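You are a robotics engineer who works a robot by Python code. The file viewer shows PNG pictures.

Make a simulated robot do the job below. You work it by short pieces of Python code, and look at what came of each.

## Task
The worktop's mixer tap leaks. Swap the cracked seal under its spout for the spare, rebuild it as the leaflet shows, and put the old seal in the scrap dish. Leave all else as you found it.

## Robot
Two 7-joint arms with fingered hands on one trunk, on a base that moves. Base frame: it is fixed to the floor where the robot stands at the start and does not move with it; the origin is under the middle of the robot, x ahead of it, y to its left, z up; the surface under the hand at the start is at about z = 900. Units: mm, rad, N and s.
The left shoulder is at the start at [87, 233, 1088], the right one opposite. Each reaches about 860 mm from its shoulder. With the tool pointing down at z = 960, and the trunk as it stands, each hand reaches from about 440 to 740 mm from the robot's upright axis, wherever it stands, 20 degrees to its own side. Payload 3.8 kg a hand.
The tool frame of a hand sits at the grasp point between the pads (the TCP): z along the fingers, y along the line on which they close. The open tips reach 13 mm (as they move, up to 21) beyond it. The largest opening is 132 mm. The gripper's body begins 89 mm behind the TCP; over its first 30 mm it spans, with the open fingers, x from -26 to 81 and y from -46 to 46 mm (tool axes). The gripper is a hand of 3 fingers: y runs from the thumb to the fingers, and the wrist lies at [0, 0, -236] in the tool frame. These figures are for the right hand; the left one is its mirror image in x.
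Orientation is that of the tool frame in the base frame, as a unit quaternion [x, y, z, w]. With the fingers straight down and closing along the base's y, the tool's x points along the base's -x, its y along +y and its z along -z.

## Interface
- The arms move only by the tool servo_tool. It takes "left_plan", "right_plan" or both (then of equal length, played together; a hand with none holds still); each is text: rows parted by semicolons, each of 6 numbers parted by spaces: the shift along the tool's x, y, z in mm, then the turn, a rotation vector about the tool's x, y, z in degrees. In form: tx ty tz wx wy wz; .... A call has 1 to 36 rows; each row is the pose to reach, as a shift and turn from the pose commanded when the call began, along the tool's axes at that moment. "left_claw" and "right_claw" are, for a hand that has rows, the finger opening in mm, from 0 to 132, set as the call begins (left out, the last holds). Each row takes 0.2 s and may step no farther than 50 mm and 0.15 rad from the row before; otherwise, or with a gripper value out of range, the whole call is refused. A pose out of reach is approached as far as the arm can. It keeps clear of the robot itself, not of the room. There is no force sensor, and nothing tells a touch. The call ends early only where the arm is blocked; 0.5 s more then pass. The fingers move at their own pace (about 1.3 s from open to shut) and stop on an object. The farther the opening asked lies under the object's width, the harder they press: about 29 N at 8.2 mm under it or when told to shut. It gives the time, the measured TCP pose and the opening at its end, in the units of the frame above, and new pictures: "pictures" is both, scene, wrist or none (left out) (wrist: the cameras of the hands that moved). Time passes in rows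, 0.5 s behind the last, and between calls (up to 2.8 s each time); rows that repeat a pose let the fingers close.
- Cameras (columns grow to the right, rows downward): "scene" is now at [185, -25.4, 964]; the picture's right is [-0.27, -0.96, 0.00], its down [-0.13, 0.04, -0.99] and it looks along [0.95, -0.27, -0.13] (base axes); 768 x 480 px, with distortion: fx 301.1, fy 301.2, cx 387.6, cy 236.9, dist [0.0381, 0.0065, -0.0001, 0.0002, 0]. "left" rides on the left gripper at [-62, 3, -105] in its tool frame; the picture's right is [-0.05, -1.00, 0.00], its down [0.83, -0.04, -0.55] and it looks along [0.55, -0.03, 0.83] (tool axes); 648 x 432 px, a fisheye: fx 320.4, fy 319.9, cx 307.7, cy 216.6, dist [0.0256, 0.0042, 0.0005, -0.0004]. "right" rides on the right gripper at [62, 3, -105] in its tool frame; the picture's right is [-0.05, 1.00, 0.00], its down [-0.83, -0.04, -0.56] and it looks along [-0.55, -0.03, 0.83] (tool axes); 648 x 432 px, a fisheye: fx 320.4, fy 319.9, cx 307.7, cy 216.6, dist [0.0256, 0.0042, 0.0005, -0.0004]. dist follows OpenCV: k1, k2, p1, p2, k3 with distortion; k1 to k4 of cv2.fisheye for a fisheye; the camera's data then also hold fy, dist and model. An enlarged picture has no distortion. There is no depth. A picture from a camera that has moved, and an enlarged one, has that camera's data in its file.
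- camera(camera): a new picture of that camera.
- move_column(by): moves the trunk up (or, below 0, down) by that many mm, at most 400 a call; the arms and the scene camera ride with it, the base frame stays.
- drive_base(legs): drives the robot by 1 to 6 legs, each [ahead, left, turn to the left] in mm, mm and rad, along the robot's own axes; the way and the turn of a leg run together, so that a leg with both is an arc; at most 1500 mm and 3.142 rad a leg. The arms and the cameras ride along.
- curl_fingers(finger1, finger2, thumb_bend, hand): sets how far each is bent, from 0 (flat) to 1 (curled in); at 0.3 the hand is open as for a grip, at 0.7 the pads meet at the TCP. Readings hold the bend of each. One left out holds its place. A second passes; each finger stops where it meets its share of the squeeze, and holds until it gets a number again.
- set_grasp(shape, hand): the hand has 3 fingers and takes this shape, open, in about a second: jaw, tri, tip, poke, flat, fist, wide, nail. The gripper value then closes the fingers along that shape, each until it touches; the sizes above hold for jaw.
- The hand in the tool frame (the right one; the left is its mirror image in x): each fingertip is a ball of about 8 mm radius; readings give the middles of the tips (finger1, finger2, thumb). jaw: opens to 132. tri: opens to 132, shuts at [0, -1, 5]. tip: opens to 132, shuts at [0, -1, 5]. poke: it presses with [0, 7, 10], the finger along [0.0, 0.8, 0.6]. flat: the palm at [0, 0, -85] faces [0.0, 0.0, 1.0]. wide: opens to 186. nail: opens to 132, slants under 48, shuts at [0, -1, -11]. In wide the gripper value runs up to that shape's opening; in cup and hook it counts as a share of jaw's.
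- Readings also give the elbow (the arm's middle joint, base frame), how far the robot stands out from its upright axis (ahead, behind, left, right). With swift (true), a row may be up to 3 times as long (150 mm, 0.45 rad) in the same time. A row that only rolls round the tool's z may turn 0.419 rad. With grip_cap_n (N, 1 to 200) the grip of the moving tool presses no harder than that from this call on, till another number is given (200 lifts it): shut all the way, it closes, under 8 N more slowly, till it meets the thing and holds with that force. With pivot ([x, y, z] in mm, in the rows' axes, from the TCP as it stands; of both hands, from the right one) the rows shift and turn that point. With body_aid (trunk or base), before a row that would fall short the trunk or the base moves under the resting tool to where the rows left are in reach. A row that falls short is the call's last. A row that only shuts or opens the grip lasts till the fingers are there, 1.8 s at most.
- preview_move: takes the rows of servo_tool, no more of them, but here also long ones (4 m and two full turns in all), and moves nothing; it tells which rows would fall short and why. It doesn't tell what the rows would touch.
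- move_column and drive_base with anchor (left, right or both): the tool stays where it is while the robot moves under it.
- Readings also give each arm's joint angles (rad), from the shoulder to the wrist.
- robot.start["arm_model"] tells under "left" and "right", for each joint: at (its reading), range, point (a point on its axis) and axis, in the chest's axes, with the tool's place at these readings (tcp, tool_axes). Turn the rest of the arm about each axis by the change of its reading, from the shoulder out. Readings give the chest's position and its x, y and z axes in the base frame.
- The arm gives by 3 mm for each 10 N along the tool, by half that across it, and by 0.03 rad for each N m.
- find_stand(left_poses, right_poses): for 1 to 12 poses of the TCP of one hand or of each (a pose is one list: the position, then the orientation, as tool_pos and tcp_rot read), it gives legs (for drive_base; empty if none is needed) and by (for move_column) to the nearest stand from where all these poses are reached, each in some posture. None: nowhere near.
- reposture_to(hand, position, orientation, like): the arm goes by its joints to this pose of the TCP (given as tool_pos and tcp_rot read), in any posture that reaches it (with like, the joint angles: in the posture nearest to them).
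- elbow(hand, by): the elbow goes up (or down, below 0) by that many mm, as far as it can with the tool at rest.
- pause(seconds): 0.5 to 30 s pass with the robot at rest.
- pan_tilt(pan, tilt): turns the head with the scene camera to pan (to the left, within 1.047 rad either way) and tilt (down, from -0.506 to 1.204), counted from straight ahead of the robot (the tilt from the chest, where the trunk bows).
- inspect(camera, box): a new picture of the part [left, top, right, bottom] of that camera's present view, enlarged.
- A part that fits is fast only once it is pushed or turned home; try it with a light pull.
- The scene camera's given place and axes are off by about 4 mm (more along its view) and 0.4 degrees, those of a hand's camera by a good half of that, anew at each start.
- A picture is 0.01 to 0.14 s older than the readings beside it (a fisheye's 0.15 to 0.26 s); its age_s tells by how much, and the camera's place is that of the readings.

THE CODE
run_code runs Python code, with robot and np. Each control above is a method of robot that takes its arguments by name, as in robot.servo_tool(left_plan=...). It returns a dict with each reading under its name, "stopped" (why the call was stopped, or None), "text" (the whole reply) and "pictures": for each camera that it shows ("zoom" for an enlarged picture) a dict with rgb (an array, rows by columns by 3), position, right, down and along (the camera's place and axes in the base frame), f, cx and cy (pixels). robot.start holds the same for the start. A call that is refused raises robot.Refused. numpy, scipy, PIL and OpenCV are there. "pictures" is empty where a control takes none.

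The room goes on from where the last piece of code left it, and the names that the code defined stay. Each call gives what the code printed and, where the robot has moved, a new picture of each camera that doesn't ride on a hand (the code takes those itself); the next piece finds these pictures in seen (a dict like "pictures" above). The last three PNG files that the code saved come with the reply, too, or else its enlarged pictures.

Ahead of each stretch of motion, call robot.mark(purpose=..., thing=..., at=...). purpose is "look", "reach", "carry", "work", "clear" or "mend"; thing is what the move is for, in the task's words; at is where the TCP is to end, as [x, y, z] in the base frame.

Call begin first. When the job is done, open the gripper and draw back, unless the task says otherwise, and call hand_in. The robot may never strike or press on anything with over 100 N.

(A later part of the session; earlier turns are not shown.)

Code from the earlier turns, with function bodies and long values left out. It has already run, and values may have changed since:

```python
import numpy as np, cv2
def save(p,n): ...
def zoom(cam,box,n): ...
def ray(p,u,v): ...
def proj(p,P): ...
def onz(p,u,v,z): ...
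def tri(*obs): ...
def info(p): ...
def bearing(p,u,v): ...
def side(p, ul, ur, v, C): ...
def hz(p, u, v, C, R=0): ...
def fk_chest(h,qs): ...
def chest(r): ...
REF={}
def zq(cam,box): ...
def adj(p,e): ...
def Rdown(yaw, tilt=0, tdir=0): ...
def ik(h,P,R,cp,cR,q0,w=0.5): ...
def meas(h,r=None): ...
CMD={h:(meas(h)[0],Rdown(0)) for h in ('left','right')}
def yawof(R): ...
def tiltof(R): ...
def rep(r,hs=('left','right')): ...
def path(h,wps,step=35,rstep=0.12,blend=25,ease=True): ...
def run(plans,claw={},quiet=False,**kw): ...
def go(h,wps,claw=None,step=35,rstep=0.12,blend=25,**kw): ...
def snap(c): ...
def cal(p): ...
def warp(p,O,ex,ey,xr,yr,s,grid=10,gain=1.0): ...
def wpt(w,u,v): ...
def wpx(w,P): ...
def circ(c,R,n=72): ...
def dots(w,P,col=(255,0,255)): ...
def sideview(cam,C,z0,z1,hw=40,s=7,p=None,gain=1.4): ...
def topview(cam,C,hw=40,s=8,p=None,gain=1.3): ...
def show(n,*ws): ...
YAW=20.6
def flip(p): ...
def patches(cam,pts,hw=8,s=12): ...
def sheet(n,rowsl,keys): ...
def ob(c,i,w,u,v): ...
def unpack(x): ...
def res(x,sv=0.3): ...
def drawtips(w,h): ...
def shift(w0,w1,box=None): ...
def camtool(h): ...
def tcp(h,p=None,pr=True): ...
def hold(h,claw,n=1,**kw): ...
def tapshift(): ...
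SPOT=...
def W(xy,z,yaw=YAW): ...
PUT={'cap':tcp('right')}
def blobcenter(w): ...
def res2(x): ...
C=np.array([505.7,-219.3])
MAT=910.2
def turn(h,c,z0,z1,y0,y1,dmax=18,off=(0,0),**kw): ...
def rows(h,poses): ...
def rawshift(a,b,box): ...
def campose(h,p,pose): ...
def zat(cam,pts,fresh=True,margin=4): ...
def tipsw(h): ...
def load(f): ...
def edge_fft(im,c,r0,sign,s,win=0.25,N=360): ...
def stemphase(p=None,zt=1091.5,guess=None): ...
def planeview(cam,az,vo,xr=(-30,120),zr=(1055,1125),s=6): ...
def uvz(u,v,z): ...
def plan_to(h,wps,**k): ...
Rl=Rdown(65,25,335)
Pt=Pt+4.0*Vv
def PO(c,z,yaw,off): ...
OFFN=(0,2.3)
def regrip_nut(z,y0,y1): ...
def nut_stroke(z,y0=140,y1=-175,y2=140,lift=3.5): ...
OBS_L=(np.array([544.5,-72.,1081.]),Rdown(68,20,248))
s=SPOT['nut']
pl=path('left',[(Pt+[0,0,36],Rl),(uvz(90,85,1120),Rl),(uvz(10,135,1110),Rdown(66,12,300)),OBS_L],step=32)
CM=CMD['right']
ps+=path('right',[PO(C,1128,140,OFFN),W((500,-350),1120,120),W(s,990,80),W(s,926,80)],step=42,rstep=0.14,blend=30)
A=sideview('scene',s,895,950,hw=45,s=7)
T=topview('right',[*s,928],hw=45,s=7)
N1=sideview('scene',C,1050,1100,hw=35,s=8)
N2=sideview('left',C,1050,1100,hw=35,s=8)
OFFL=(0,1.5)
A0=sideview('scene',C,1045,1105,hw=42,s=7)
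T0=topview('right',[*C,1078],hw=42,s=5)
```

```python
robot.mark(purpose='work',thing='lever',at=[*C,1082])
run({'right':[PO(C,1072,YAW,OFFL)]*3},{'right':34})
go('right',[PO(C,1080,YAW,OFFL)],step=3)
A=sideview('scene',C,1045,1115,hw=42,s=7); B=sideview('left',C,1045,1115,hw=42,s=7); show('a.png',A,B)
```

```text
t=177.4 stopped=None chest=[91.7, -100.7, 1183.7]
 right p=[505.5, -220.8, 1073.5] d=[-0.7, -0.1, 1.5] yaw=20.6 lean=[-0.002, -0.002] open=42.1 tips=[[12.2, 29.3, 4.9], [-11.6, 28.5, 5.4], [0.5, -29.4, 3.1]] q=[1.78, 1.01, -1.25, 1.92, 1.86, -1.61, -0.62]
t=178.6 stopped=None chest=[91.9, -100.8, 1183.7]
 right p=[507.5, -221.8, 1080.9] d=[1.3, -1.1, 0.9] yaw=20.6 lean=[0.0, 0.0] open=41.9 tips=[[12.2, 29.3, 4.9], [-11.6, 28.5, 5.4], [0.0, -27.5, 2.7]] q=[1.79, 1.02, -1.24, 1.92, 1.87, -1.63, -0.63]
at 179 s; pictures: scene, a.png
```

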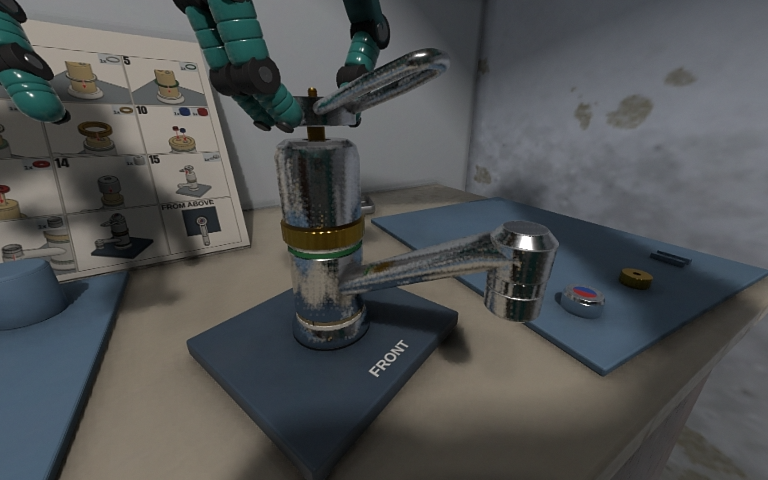

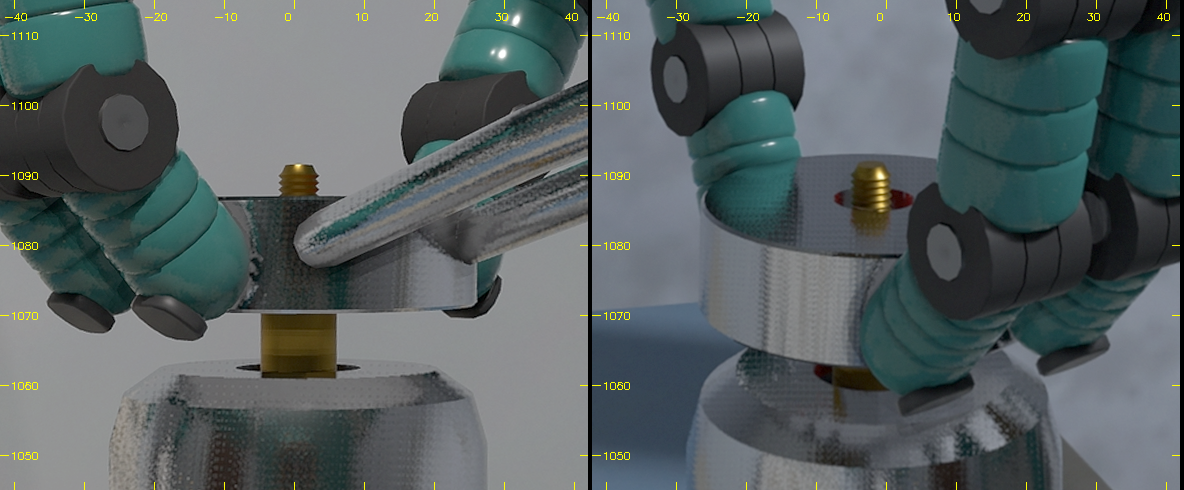

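```python
SPOT.update(lever=(650,-560),dome=(500,-545),ring=(500,-432),sleeve=(582,-440),cart=(660,-430))
def chain(h,first,wps,**k):
    CM=CMD[h]; CMD[h]=first[-1]; ps=list(first)+path(h,wps,**k); CMD[h]=CM; return ps
s=SPOT['lever']
robot.mark(purpose='carry',thing='lever',at=[*s,922])
ps=chain('right',[PO(C,1086,YAW,OFFL),PO(C,1096,YAW,OFFL),PO(C,1107,YAW,OFFL)],[PO(C,1130,YAW,OFFL),W((560,-370),1110),W(s,985),W(s,922.3)],step=42,blend=30)
run({'right':ps})
T0=topview('right',[*s,928],hw=42,s=5); A=sideview('scene',s,895,950,hw=45,s=5)
robot.mark(purpose='clear',thing='lever',at=[*s,922])
hold('right',62,n=3); PUT['lever']=CMD['right']
T=topview('right',[*s,926],hw=42,s=5); REF['lever_mat']=T; show('a.png',A,T0,T)
N1=sideview('scene',C,1035,1100,hw=35,s=8); N2=sideview('left',C,1035,1100,hw=35,s=8); show('b.png',N1,N2); REF['dome']=[N1['src'],N2['src']]
```

```text
t=182.2 stopped=None chest=[92.3, -100.7, 1183.1]
 right p=[650.2, -561.2, 924.5] d=[0.2, -1.2, 2.2] yaw=20.6 lean=[-0.002, -0.002] open=41.9 tips=[[12.2, 29.3, 4.9], [-11.6, 28.5, 5.4], [0.0, -27.5, 2.7]] q=[1.36, 1.21, -1.32, 1.08, 1.7, -1.42, -1.78]
t=183.7 stopped=None chest=[92.4, -100.7, 1183.1]
 right p=[650.4, -561.4, 924.1] d=[0.4, -1.4, 1.8] yaw=20.6 lean=[-0.002, -0.002] open=61.0 tips=[[12.0, 37.7, 5.4], [-12.1, 38.3, 4.8], [0.0, -39.9, 4.2]] q=[1.36, 1.21, -1.32, 1.08, 1.7, -1.42, -1.78]
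at 184 s; pictures: scene, a.png, b.png
```

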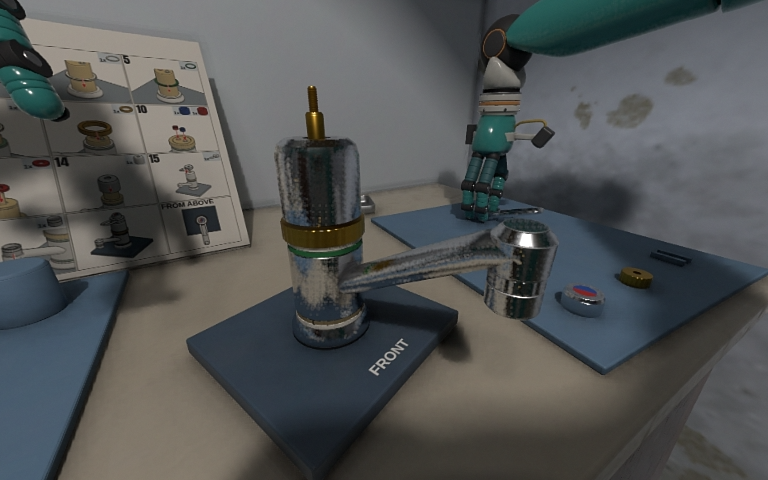

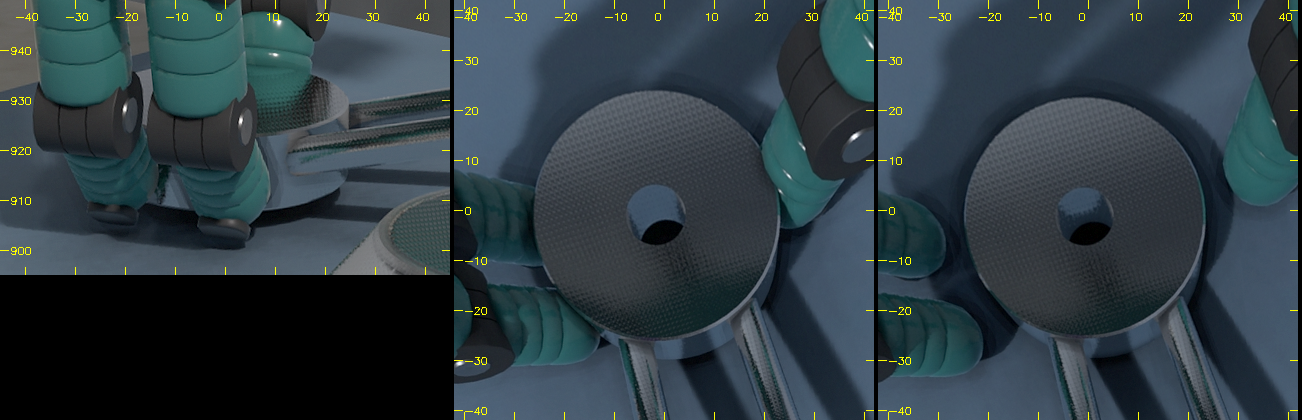

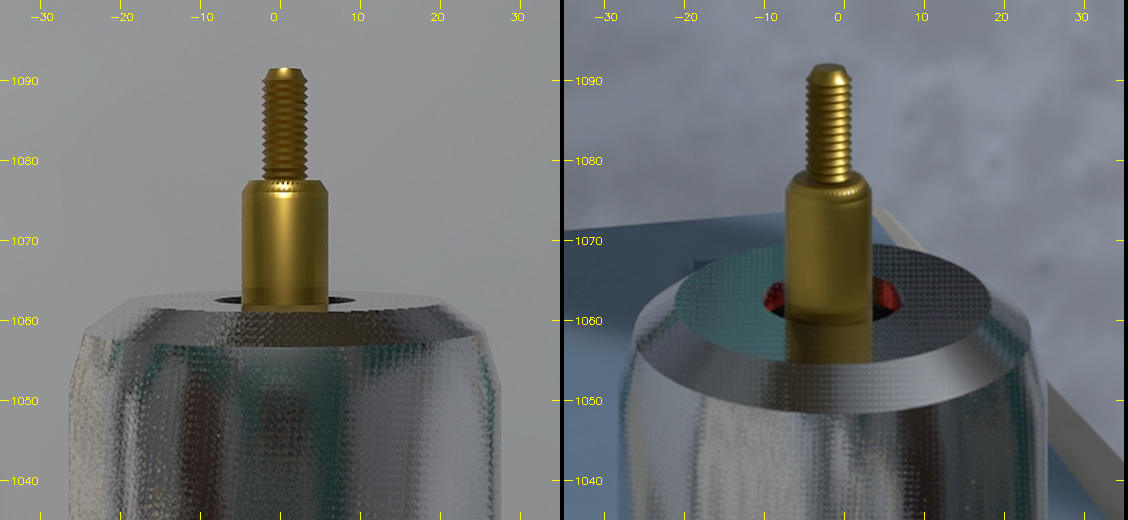

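```python
OFFD=(0,1.5)
robot.mark(purpose='reach',thing='dome',at=[*C,1044])
go('right',[W(s,985),W((560,-370),1110),PO(C+[5,-25],1135,YAW,OFFD),PO(C,1115,YAW,OFFD),PO(C,1044,YAW,OFFD)],claw=68,step=42,blend=25)
T0=topview('right',[*C,1062.5],hw=42,s=6); dots(T0,circ([*C,1062.5],20.3)); A0=sideview('scene',C,1000,1070,hw=45,s=6)
robot.mark(purpose='work',thing='dome',at=[*C,1051])
run({'right':[PO(C,1044,YAW,OFFD)]*3},{'right':38})
go('right',[PO(C,1051,YAW,OFFD)],step=3)
A=sideview('scene',C,995,1075,hw=45,s=6); B=sideview('left',C,985,1075,hw=45,s=6); show('a.png',A0,T0); show('b.png',A,B)
```

```text
t=187.2 stopped=None chest=[91.9, -100.7, 1183.6]
 right p=[506.7, -220.3, 1044.7] d=[0.5, 0.4, 0.7] yaw=20.5 lean=[-0.002, -0.002] open=67.0 tips=[[12.3, 42.5, 4.7], [-11.8, 42.4, 4.6], [-1.0, -42.2, 3.8]] q=[1.75, 1.01, -1.3, 1.95, 1.82, -1.56, -0.61]
t=188.5 stopped=None chest=[92.0, -100.7, 1183.6]
 right p=[507.0, -220.4, 1044.6] d=[0.8, 0.3, 0.6] yaw=20.7 lean=[-0.002, -0.0] open=46.6 tips=[[12.2, 32.1, 5.5], [-12.4, 30.9, 5.1], [0.4, -30.9, 2.6]] q=[1.75, 1.01, -1.3, 1.95, 1.81, -1.56, -0.61]
t=189.5 stopped=None chest=[91.8, -100.7, 1183.6]
 right p=[506.0, -221.5, 1052.1] d=[-0.2, -0.8, 1.1] yaw=20.7 lean=[-0.002, -0.002] open=46.6 tips=[[12.2, 32.1, 5.5], [-12.4, 30.9, 5.1], [0.4, -30.9, 2.6]] q=[1.76, 1.01, -1.29, 1.94, 1.83, -1.57, -0.62]
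at 190 s; pictures: scene, a.png, b.png
```

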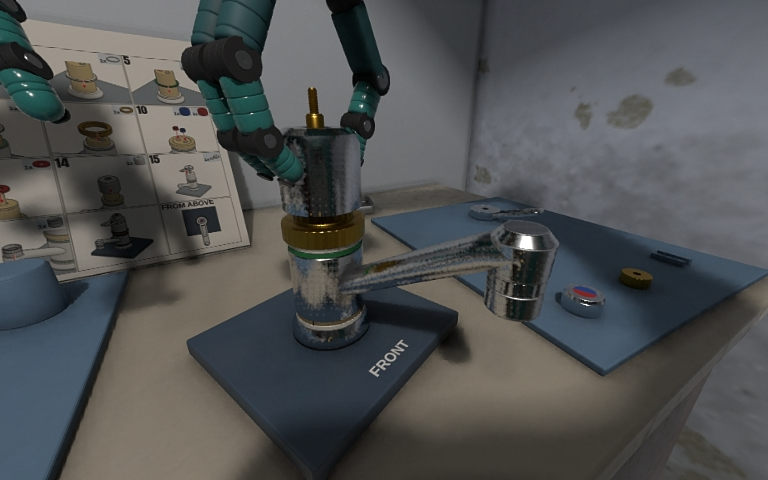

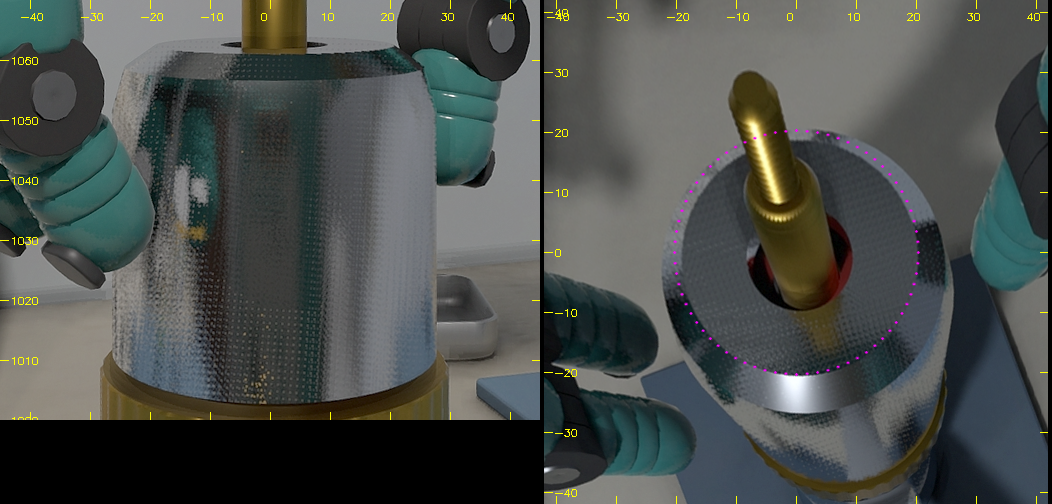

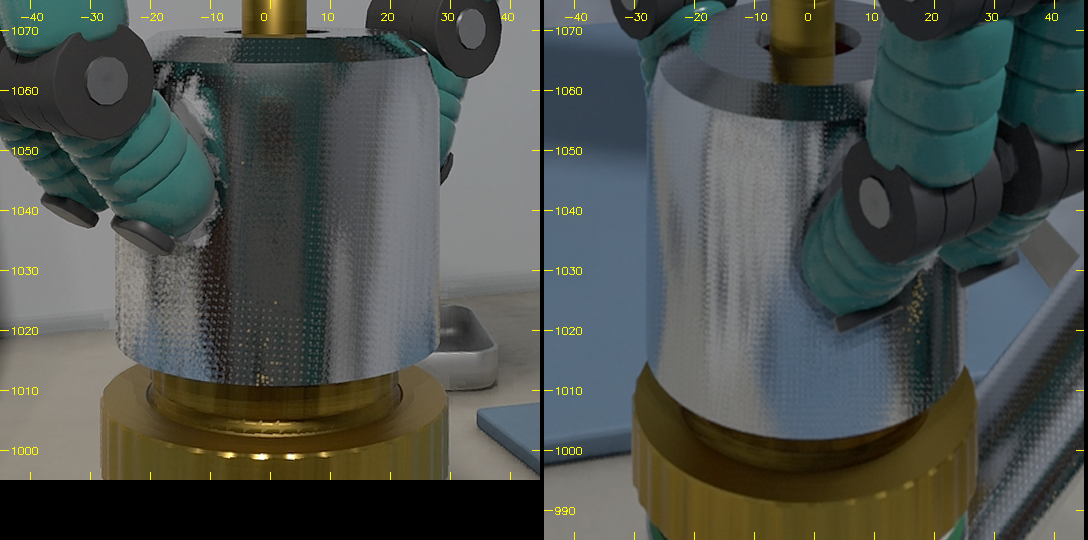

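```python
s=SPOT['dome']
robot.mark(purpose='carry',thing='dome',at=[*s,942])
ps=chain('right',[PO(C,z,YAW,OFFD) for z in (1058,1070,1085,1102,1120)],[PO(C,1150,YAW,OFFD),W((503,-370),1125),W(s,1010),W(s,946)],step=42,blend=28)+[W(s,942.2)]
run({'right':ps})
robot.mark(purpose='clear',thing='dome',at=[*s,942])
hold('right',68,n=3); PUT['dome']=CMD['right']
T=topview('right',[*s,961.4],hw=42,s=5); REF['dome_mat']=T; show('c.png',T)
N1=sideview('scene',C,985,1100,hw=36,s=8); N2=sideview('left',C,985,1100,hw=36,s=8); show('b.png',N1,N2); REF['sleeve']=[N1['src'],N2['src']]
```

```text
t=193.8 stopped=None chest=[91.6, -101.1, 1185.6]
 right p=[500.0, -546.0, 943.4] d=[0.0, -1.0, 1.2] yaw=20.7 lean=[-0.002, -0.002] open=46.4 tips=[[12.2, 32.1, 5.5], [-12.4, 30.9, 5.1], [0.4, -30.9, 2.6]] q=[1.3, 1.68, -1.38, 1.84, 1.72, -1.28, -1.49]
t=195.3 stopped=None chest=[91.8, -101.1, 1185.5]
 right p=[499.8, -546.0, 943.4] d=[-0.2, -1.0, 1.2] yaw=20.5 lean=[-0.001, -0.004] open=67.1 tips=[[12.5, 42.1, 4.5], [-11.9, 42.2, 4.5], [0.2, -43.0, 4.2]] q=[1.3, 1.68, -1.38, 1.84, 1.72, -1.28, -1.49]
at 195 s; pictures: scene, c.png, b.png
```

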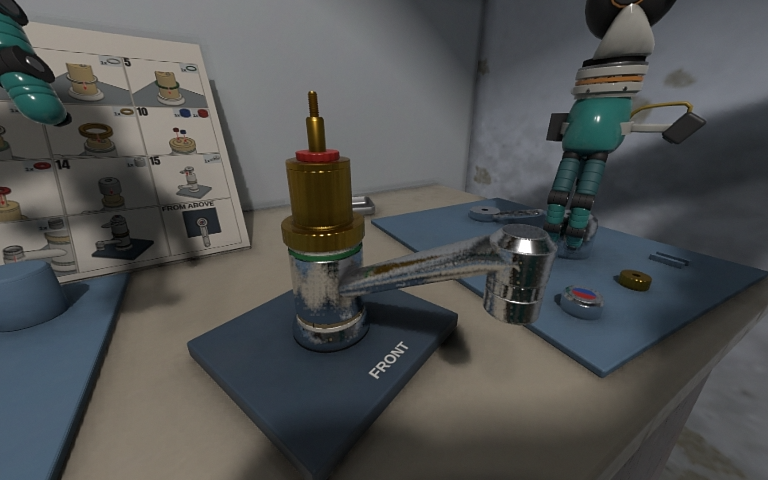

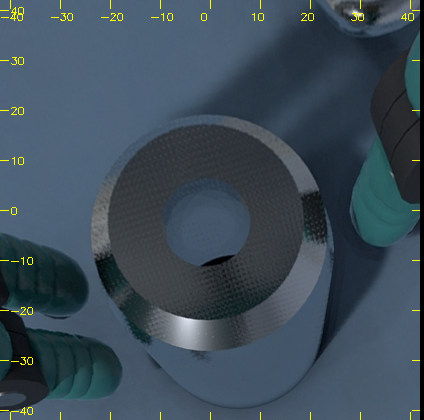

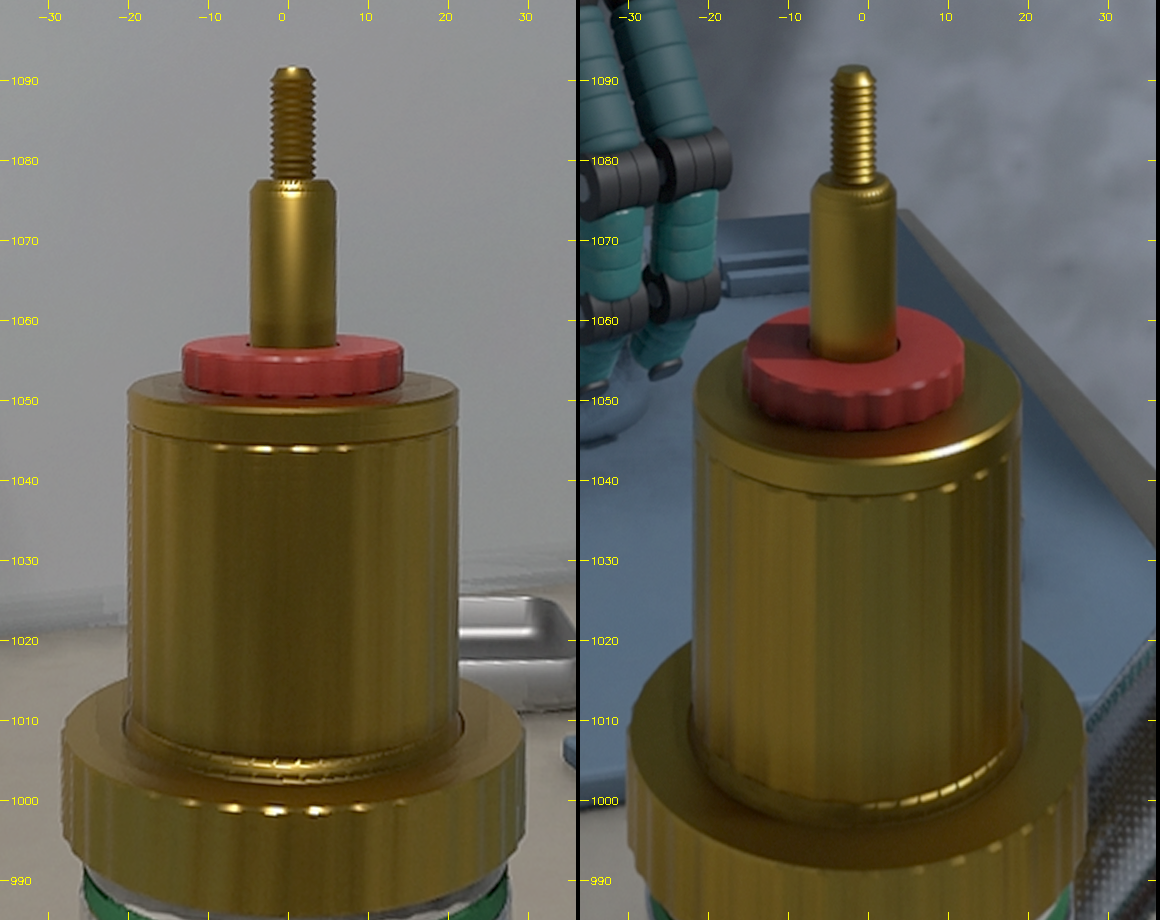

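```python
OFFR=(0,1.5)
robot.mark(purpose='reach',thing='ring nut',at=[*C,1009])
go('right',[W(s,1020),W((503,-400),1115,-50),PO(C+[0,-30],1135,-140,OFFR),PO(C,1115,-165,OFFR),PO(C,1016,-170,OFFR)],claw=72,step=42,rstep=0.145,blend=25)
A=sideview('scene',C,975,1125,hw=62,s=5.5); B=sideview('left',C,975,1125,hw=62,s=5.5); drawtips(A,'right'); show('a.png',A,B)
T0=topview('right',[*C,1010.4],hw=50,s=6); dots(T0,circ([*C,1010.4],28.9)); show('b.png',T0)
```

```text
t=201.3 stopped=None chest=[92.7, -102.0, 1184.0]
 right p=[505.1, -219.9, 1017.1] d=[-0.3, -2.1, 1.1] yaw=-170.0 lean=[0.004, 0.002] open=70.2 tips=[[11.6, 44.4, 5.0], [-12.8, 43.5, 4.7], [0.0, -44.9, 4.4]] q=[1.9, 1.02, -1.57, 1.98, 1.85, -1.35, 2.7]
at 201 s; pictures: scene, a.png, b.png
```

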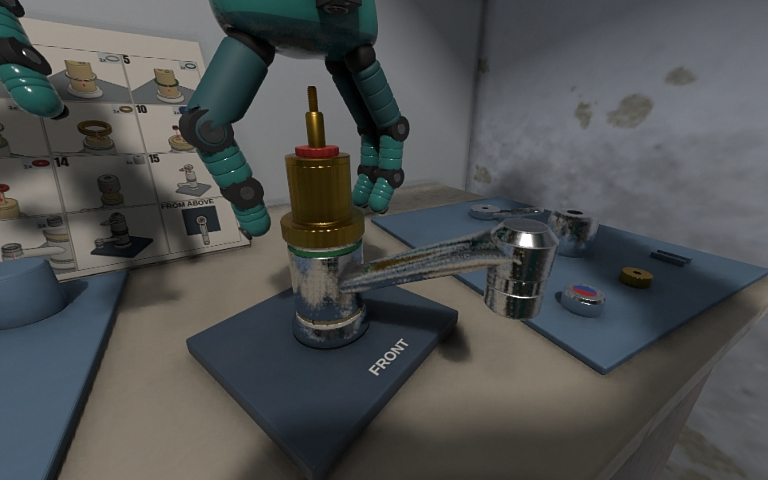

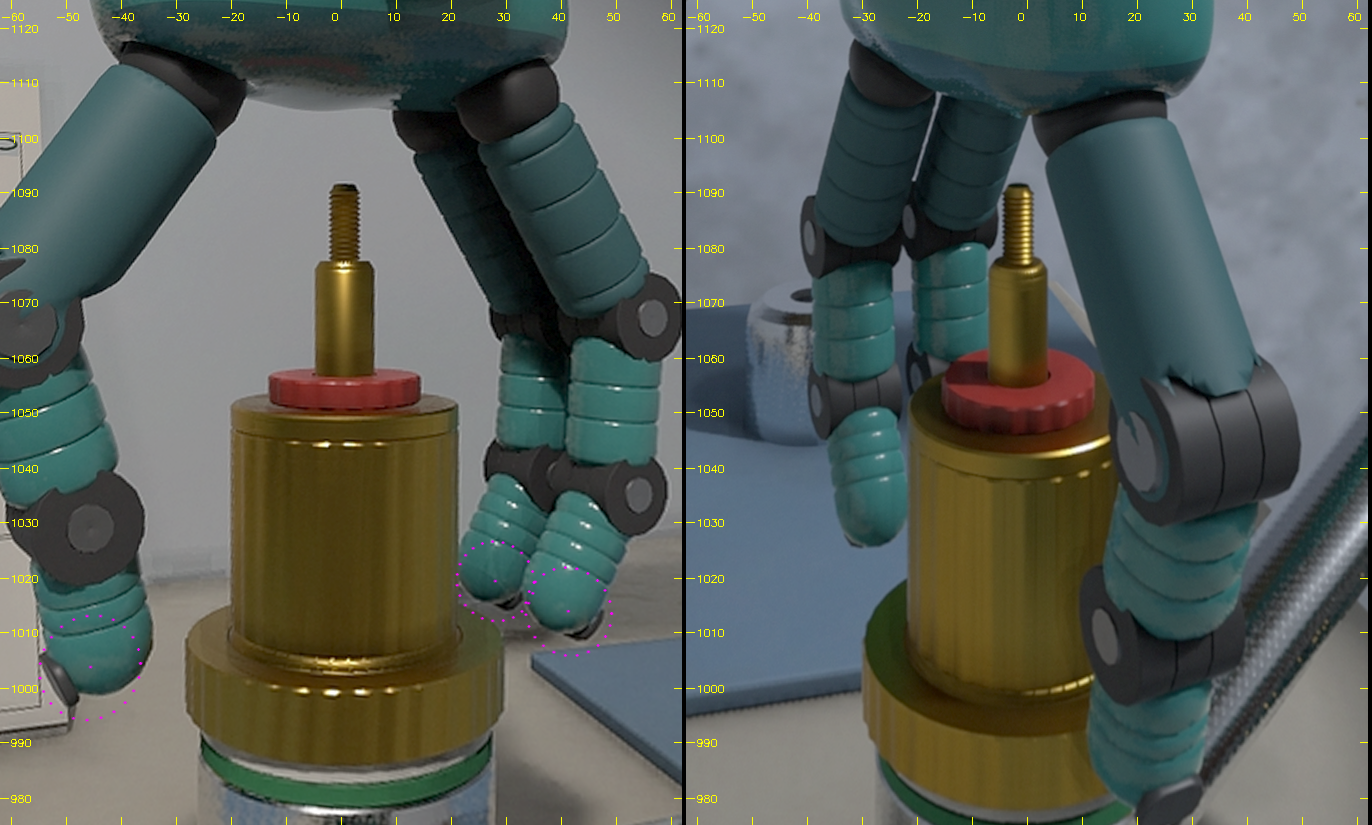

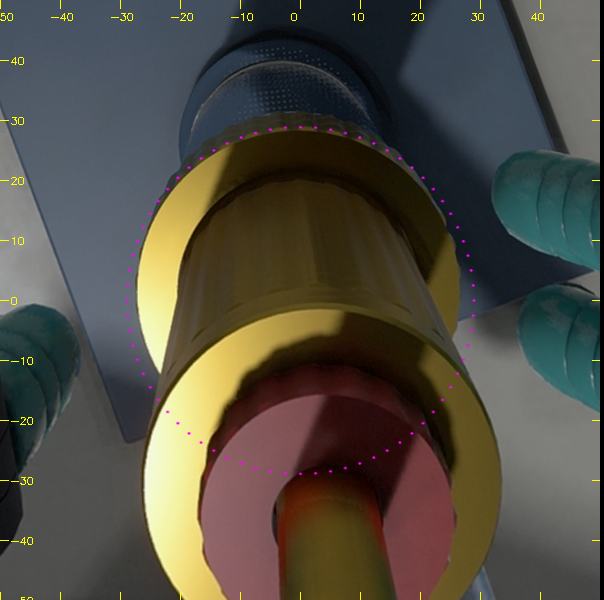

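```python
ZR=1006.5
go('right',[PO(C,ZR,-170,OFFR)],step=6,quiet=True)
robot.mark(purpose='work',thing='ring nut',at=[*C,ZR])
run({'right':[PO(C,ZR,-170,OFFR)]*3},{'right':42})
A0=sideview('scene',C,975,1105,hw=50,s=6)
run({'right':turn('right',C,ZR,ZR+0.1,-170,-140,off=OFFR,dmax=5)}); tapshift()
A=sideview('scene',C,975,1105,hw=50,s=6); show('a.png',A0,A)
```

```text
t=203.8 stopped=None chest=[92.9, -101.8, 1184.0]
 right p=[506.1, -217.7, 1007.3] d=[0.7, 0.1, 0.8] yaw=-170.0 lean=[0.004, 0.002] open=49.1 tips=[[11.7, 32.3, 4.4], [-11.8, 34.1, 4.1], [0.8, -32.1, 3.0]] q=[1.88, 1.01, -1.57, 1.98, 1.83, -1.34, 2.7]
t=205.8 stopped=None chest=[93.3, -99.1, 1182.9]
 right p=[504.5, -217.0, 1007.5] d=[-0.2, 1.2, 0.9] yaw=-140.5 lean=[0.002, 0.001] open=49.2 tips=[[11.7, 32.3, 4.4], [-11.8, 34.1, 4.1], [0.8, -32.1, 3.0]] q=[1.84, 1.01, -1.52, 1.98, 1.81, -1.37, 2.19]
  tap shift scene [-0.029999999329447746, -0.1899999976158142, 0.964]
  tap shift left [-1.350000023841858, 0.10999999940395355, 0.988]
at 206 s; pictures: scene, a.png
```

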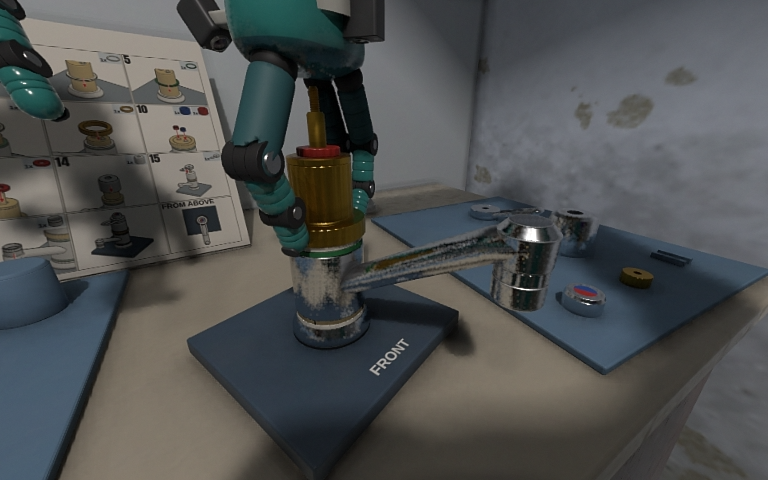

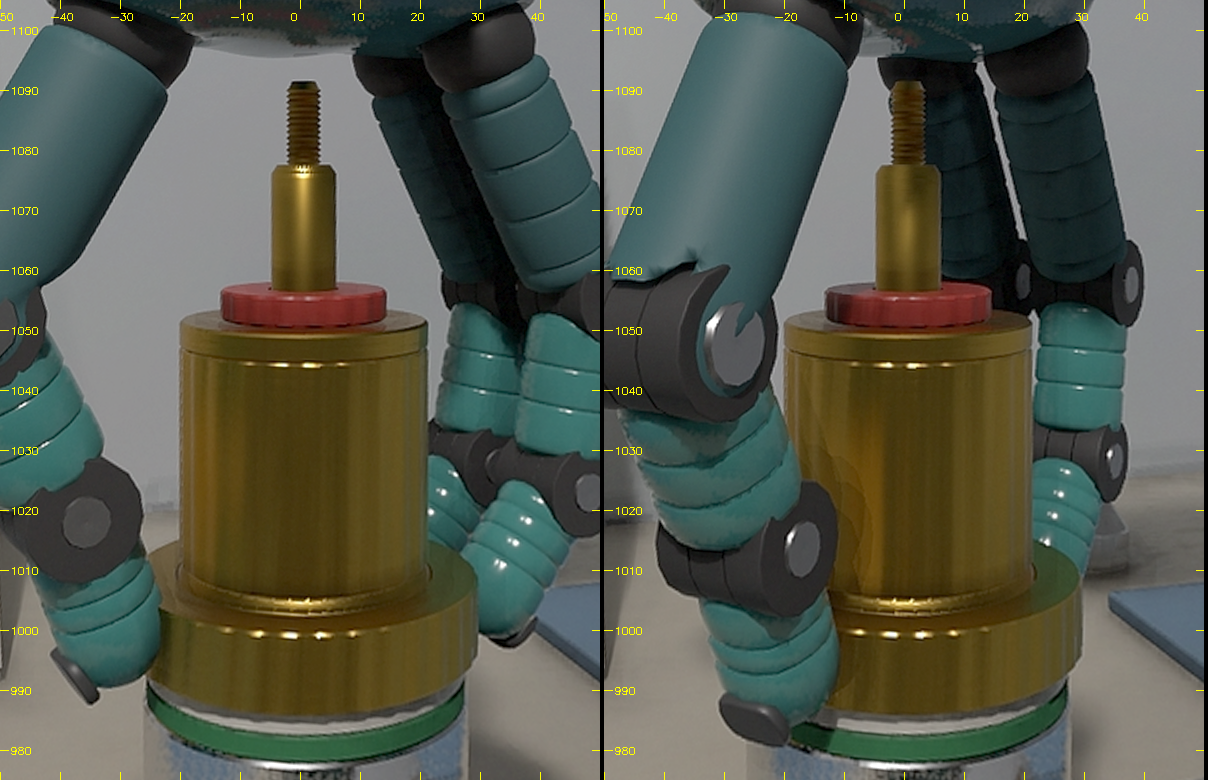

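```python
run({'right':turn('right',C,ZR+0.1,ZR+0.6,-140,-10,off=OFFR,dmax=10)}); tapshift()
A0=sideview('scene',C,972,1020,hw=36,s=8,p=REF['A2'],gain=1.7); A=sideview('scene',C,972,1020,hw=36,s=8,gain=1.7); show('a.png',A0,A)
```

```text
t=209.0 stopped=None chest=[92.0, -100.4, 1182.4]
 right p=[502.6, -220.6, 1007.5] d=[-2.8, 0.2, 0.4] yaw=-9.8 lean=[-0.004, 0.0] open=49.2 tips=[[11.7, 32.3, 4.4], [-11.8, 34.1, 4.1], [0.8, -32.1, 3.0]] q=[1.72, 1.0, -1.38, 1.98, 1.76, -1.47, -0.07]
  tap shift scene [-0.15000000596046448, 0.05999999865889549, 0.955]
  tap shift left [-2.0899999141693115, -0.5299999713897705, 0.985]
at 209 s; pictures: scene, a.png
```

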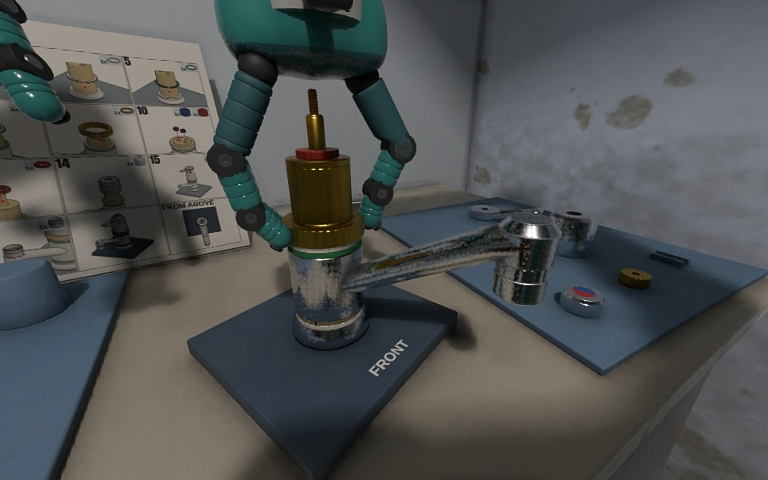

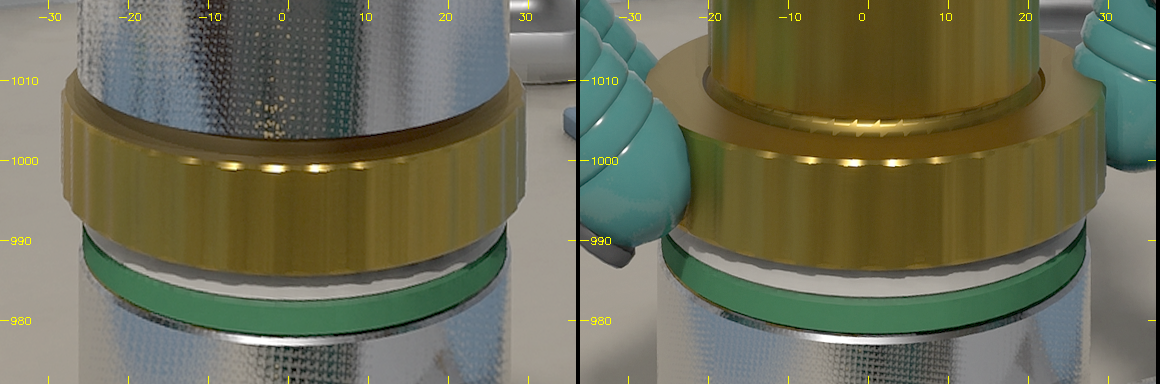

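```python
ps=turn('right',C,ZR+0.6,ZR+1.3,-10,135,off=OFFR,dmax=15); ps+=[PO(C,ZR+3,135,OFFR),PO(C,ZR+4.5,135,OFFR)]
run({'right':ps})
A=sideview('scene',C,972,1025,hw=36,s=8,gain=1.7); show('a.png',A)
```

```text
t=211.6 stopped=None chest=[92.5, -101.9, 1183.2]
 right p=[506.9, -219.0, 1007.1] d=[0.1, -0.8, -3.9] yaw=135.1 lean=[0.001, 0.002] open=49.2 tips=[[11.7, 32.3, 4.4], [-11.8, 34.1, 4.1], [0.8, -32.1, 3.0]] q=[1.62, 0.98, -1.25, 1.97, 1.71, -1.56, -2.59]
at 212 s; pictures: scene, a.png
```

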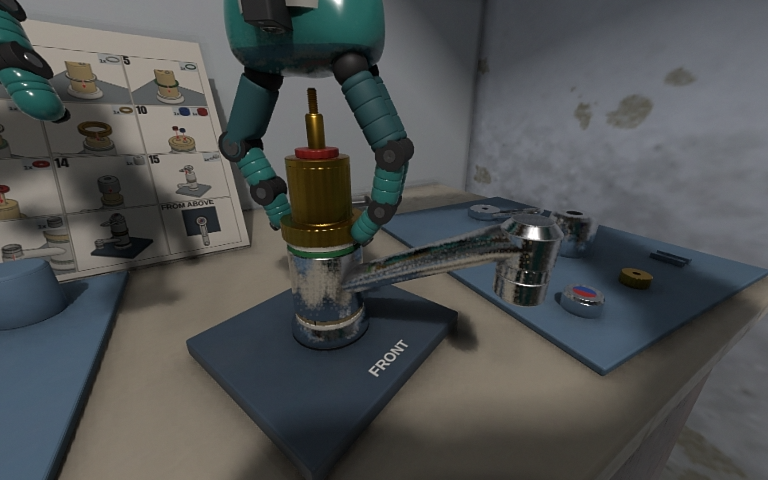

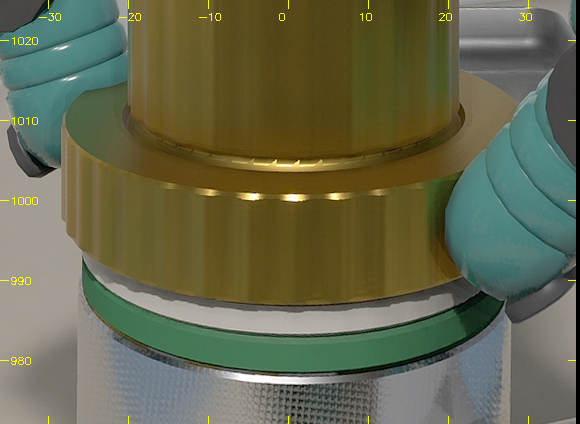

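```python
def ring_stroke(z,y0,y1=-178,y2=148,dz=1.1,lift=3.0):
    ps=[PO(C,z,y0,OFFR)]*2+turn('right',C,z,z,y0,y1,off=OFFR,dmax=23)
    run({'right':ps},{'right':66},quiet=True)
    r=run({'right':[PO(C,z,y1,OFFR)]*3},{'right':42},quiet=True); print(r['right_fingertips'],r['right_opening'])
    ps=turn('right',C,z,z+dz,y1,y2,off=OFFR,dmax=16)
    if lift: ps+=[PO(C,z+dz+lift/2,y2,OFFR),PO(C,z+dz+lift,y2,OFFR)]
    run({'right':ps})
robot.mark(purpose='work',thing='ring nut',at=[*C,ZR+5])
ring_stroke(ZR+1,135)
A=sideview('scene',C,972,1025,hw=36,s=8,gain=1.7); show('a.png',A)
```

```text
[[12.3, 32.9, 5.4], [-11.7, 33.4, 5.1], [0.3, -33.0, 3.3]] 49.5
t=221.8 stopped=None chest=[92.6, -101.4, 1183.1]
 right p=[506.3, -219.8, 1008.9] d=[-0.2, -1.8, -2.7] yaw=148.2 lean=[-0.005, -0.005] open=49.5 tips=[[12.3, 32.9, 5.4], [-11.7, 33.4, 5.1], [0.3, -33.0, 3.3]] q=[1.61, 0.97, -1.23, 1.96, 1.71, -1.58, -2.82]
at 222 s; pictures: scene, a.png
```

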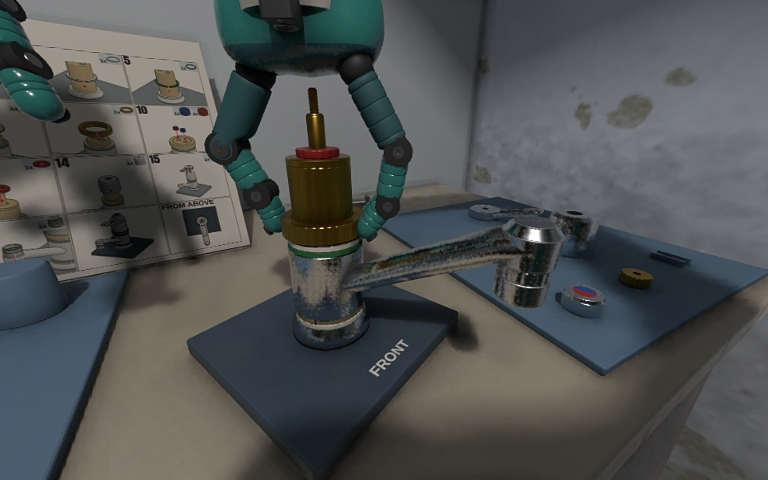

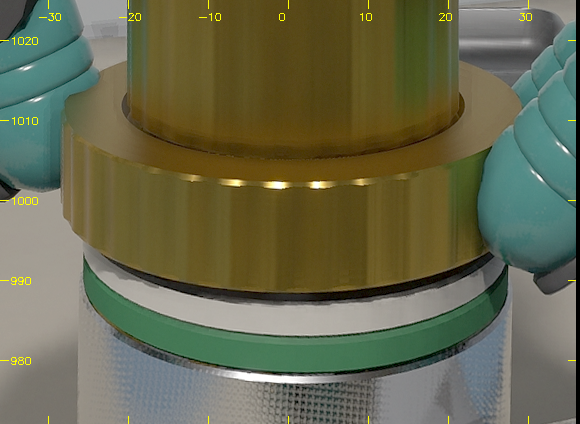

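```python
robot.mark(purpose='work',thing='ring nut',at=[*C,ZR+6.6])
ring_stroke(ZR+2.3,148,dz=1.35)
A=sideview('scene',C,972,1025,hw=36,s=8,gain=1.7); show('a.png',A)
```

```text
[[11.5, 32.9, 4.8], [-11.4, 34.1, 4.9], [-0.1, -31.4, 2.8]] 49.5
t=232.1 stopped=None chest=[92.3, -101.1, 1184.2]
 right p=[506.4, -217.9, 1011.9] d=[-0.1, 0.1, -1.2] yaw=148.2 lean=[-0.002, -0.001] open=49.8 tips=[[11.5, 32.9, 4.8], [-11.4, 34.1, 4.9], [-0.1, -31.4, 2.8]] q=[1.62, 0.97, -1.23, 1.96, 1.71, -1.58, -2.82]
at 232 s; pictures: scene, a.png
```

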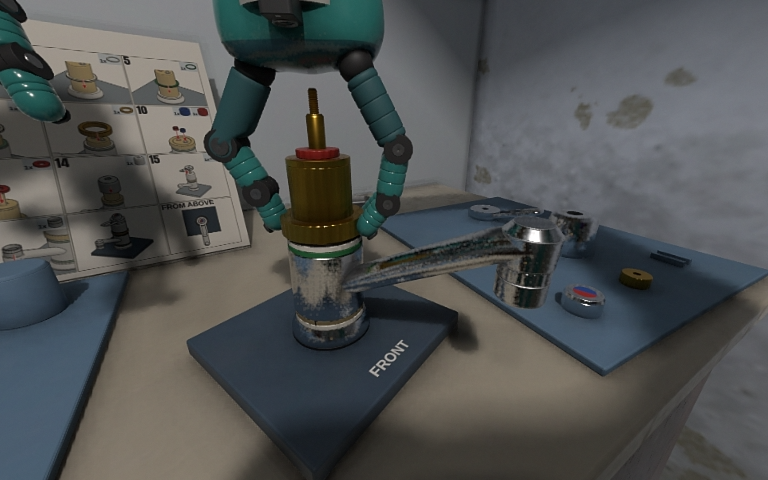

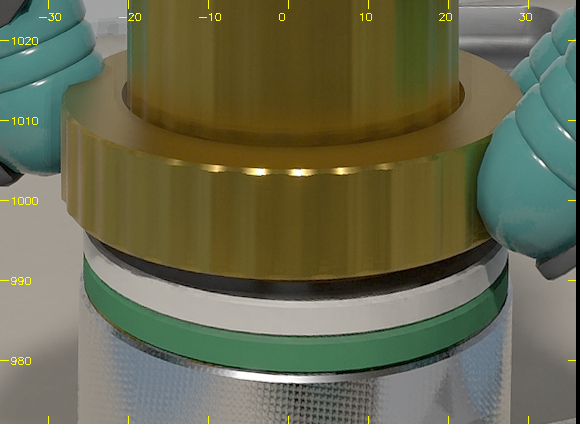

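```python
robot.mark(purpose='work',thing='ring nut',at=[*C,ZR+8])
ring_stroke(ZR+3.7,148,dz=1.35)
A=sideview('scene',C,972,1030,hw=36,s=8,gain=1.7); show('a.png',A)
```

```text
[[11.4, 32.2, 5.4], [-12.6, 33.7, 5.0], [0.1, -32.3, 3.4]] 49.3
t=242.7 stopped=None chest=[93.4, -100.9, 1183.7]
 right p=[507.0, -217.8, 1014.7] d=[0.5, 0.2, 0.1] yaw=148.0 lean=[-0.005, -0.003] open=49.2 tips=[[11.4, 32.2, 5.4], [-12.6, 33.7, 5.0], [0.2, -33.3, 3.0]] q=[1.63, 0.97, -1.22, 1.96, 1.72, -1.59, -2.81]
at 243 s; pictures: scene, a.png
```

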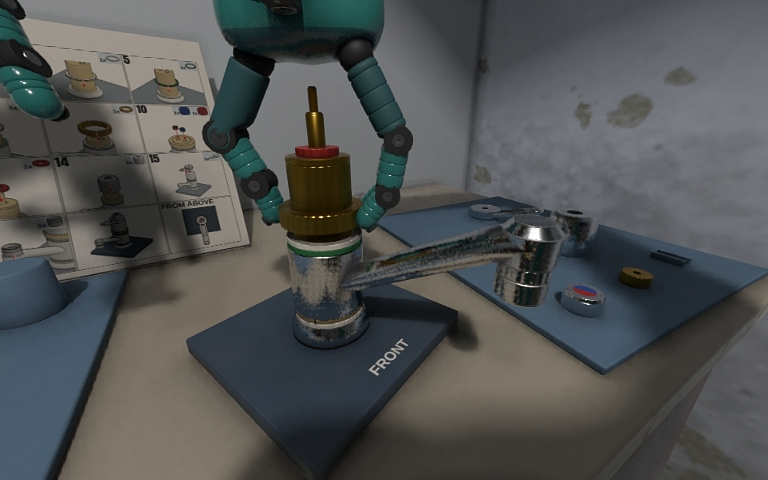

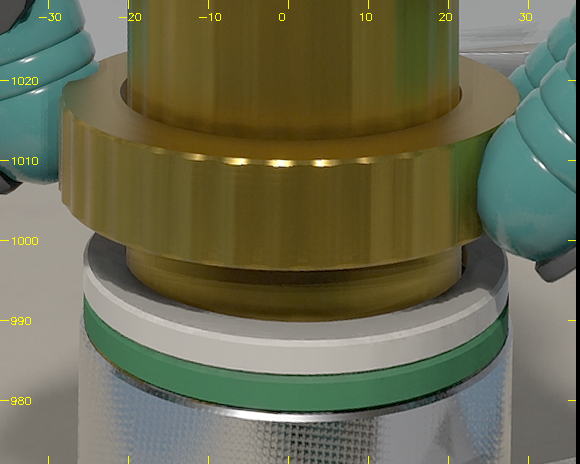

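```python
s=SPOT['ring']
robot.mark(purpose='carry',thing='ring nut',at=[*s,922.5])
run({'right':[PO(C,z,148,OFFR) for z in (1018,1024,1032,1041,1050,1059,1068)]})
A=sideview('scene',C,985,1085,hw=45,s=6,gain=1.6); B=sideview('left',C,985,1085,hw=45,s=6,gain=1.6); show('a.png',A,B); REF['ring_up']=[A['src'],B['src'],topview('right',[*C,1073],hw=45)['src']]
```

```text
t=244.5 stopped=None chest=[93.4, -100.9, 1183.7]
 right p=[506.7, -217.9, 1068.3] d=[0.2, 0.1, 0.3] yaw=147.8 lean=[-0.005, -0.003] open=49.2 tips=[[11.4, 32.2, 5.4], [-12.6, 33.7, 5.0], [0.2, -33.3, 3.0]] q=[1.7, 0.98, -1.16, 1.92, 1.82, -1.68, -2.83]
at 244 s; pictures: scene, a.png
```

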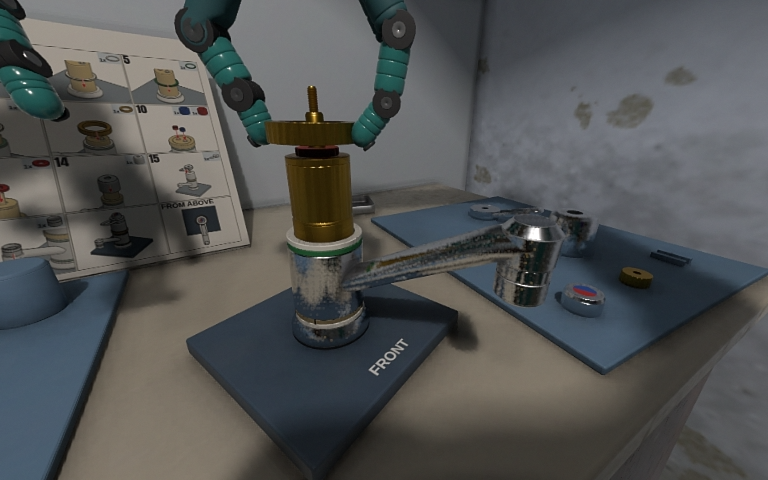

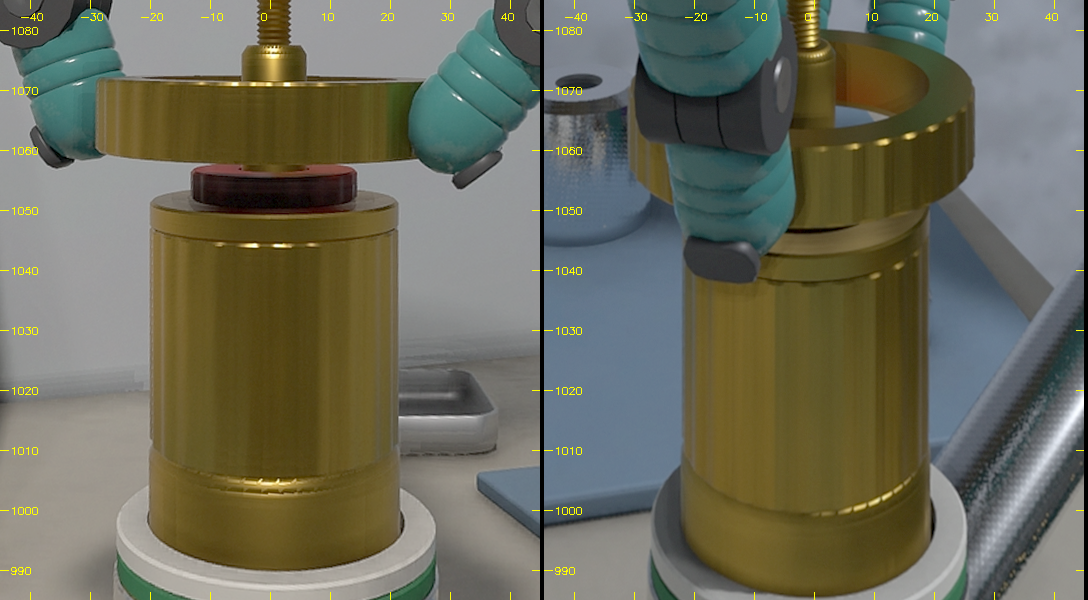

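```python
SPOT['ring']=(525,-440); s=SPOT['ring']
robot.mark(purpose='carry',thing='ring nut',at=[*s,922.5])
ps=chain('right',[PO(C,1080,148,OFFR),PO(C,1098,148,OFFR)],[PO(C,1130,145,OFFR),W((520,-360),1110,115),W(s,990,90),W(s,926,90)],step=42,rstep=0.14,blend=28)+[W(s,922.3,90)]
run({'right':ps})
robot.mark(purpose='clear',thing='ring nut',at=[*s,922.5])
hold('right',68,n=3); PUT['ring']=CMD['right']
T=topview('right',[*s,922.5],hw=42,s=5); REF['ring_mat']=T; dots(T,circ([*s,922.5],28.9)); show('c.png',T)
AZ=206.5
Pv=planeview('left',AZ,0,xr=(-35,180),zr=(905,1060),s=4.5); Ps=planeview('scene',AZ,0,xr=(-35,180),zr=(905,1060),s=4.5); show('a.png',Pv); show('b.png',Ps)
```

```text
t=247.6 stopped=None chest=[93.0, -100.9, 1184.0]
 right p=[523.6, -441.5, 922.0] d=[-1.4, -1.5, -0.3] yaw=90.3 lean=[0.0, -0.0] open=48.4 tips=[[12.0, 30.8, 5.0], [-12.0, 31.6, 5.0], [0.0, -32.8, 3.7]] q=[1.34, 1.45, -1.34, 1.92, 1.62, -1.32, -2.39]
t=249.1 stopped=None chest=[92.9, -100.8, 1184.0]
 right p=[523.7, -441.5, 922.0] d=[-1.3, -1.5, -0.3] yaw=90.3 lean=[0.0, -0.0] open=68.3 tips=[[11.9, 42.1, 4.6], [-11.8, 41.3, 5.0], [0.9, -44.1, 4.0]] q=[1.34, 1.45, -1.34, 1.92, 1.62, -1.32, -2.39]
at 249 s; pictures: scene, c.png, a.png, b.png
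```

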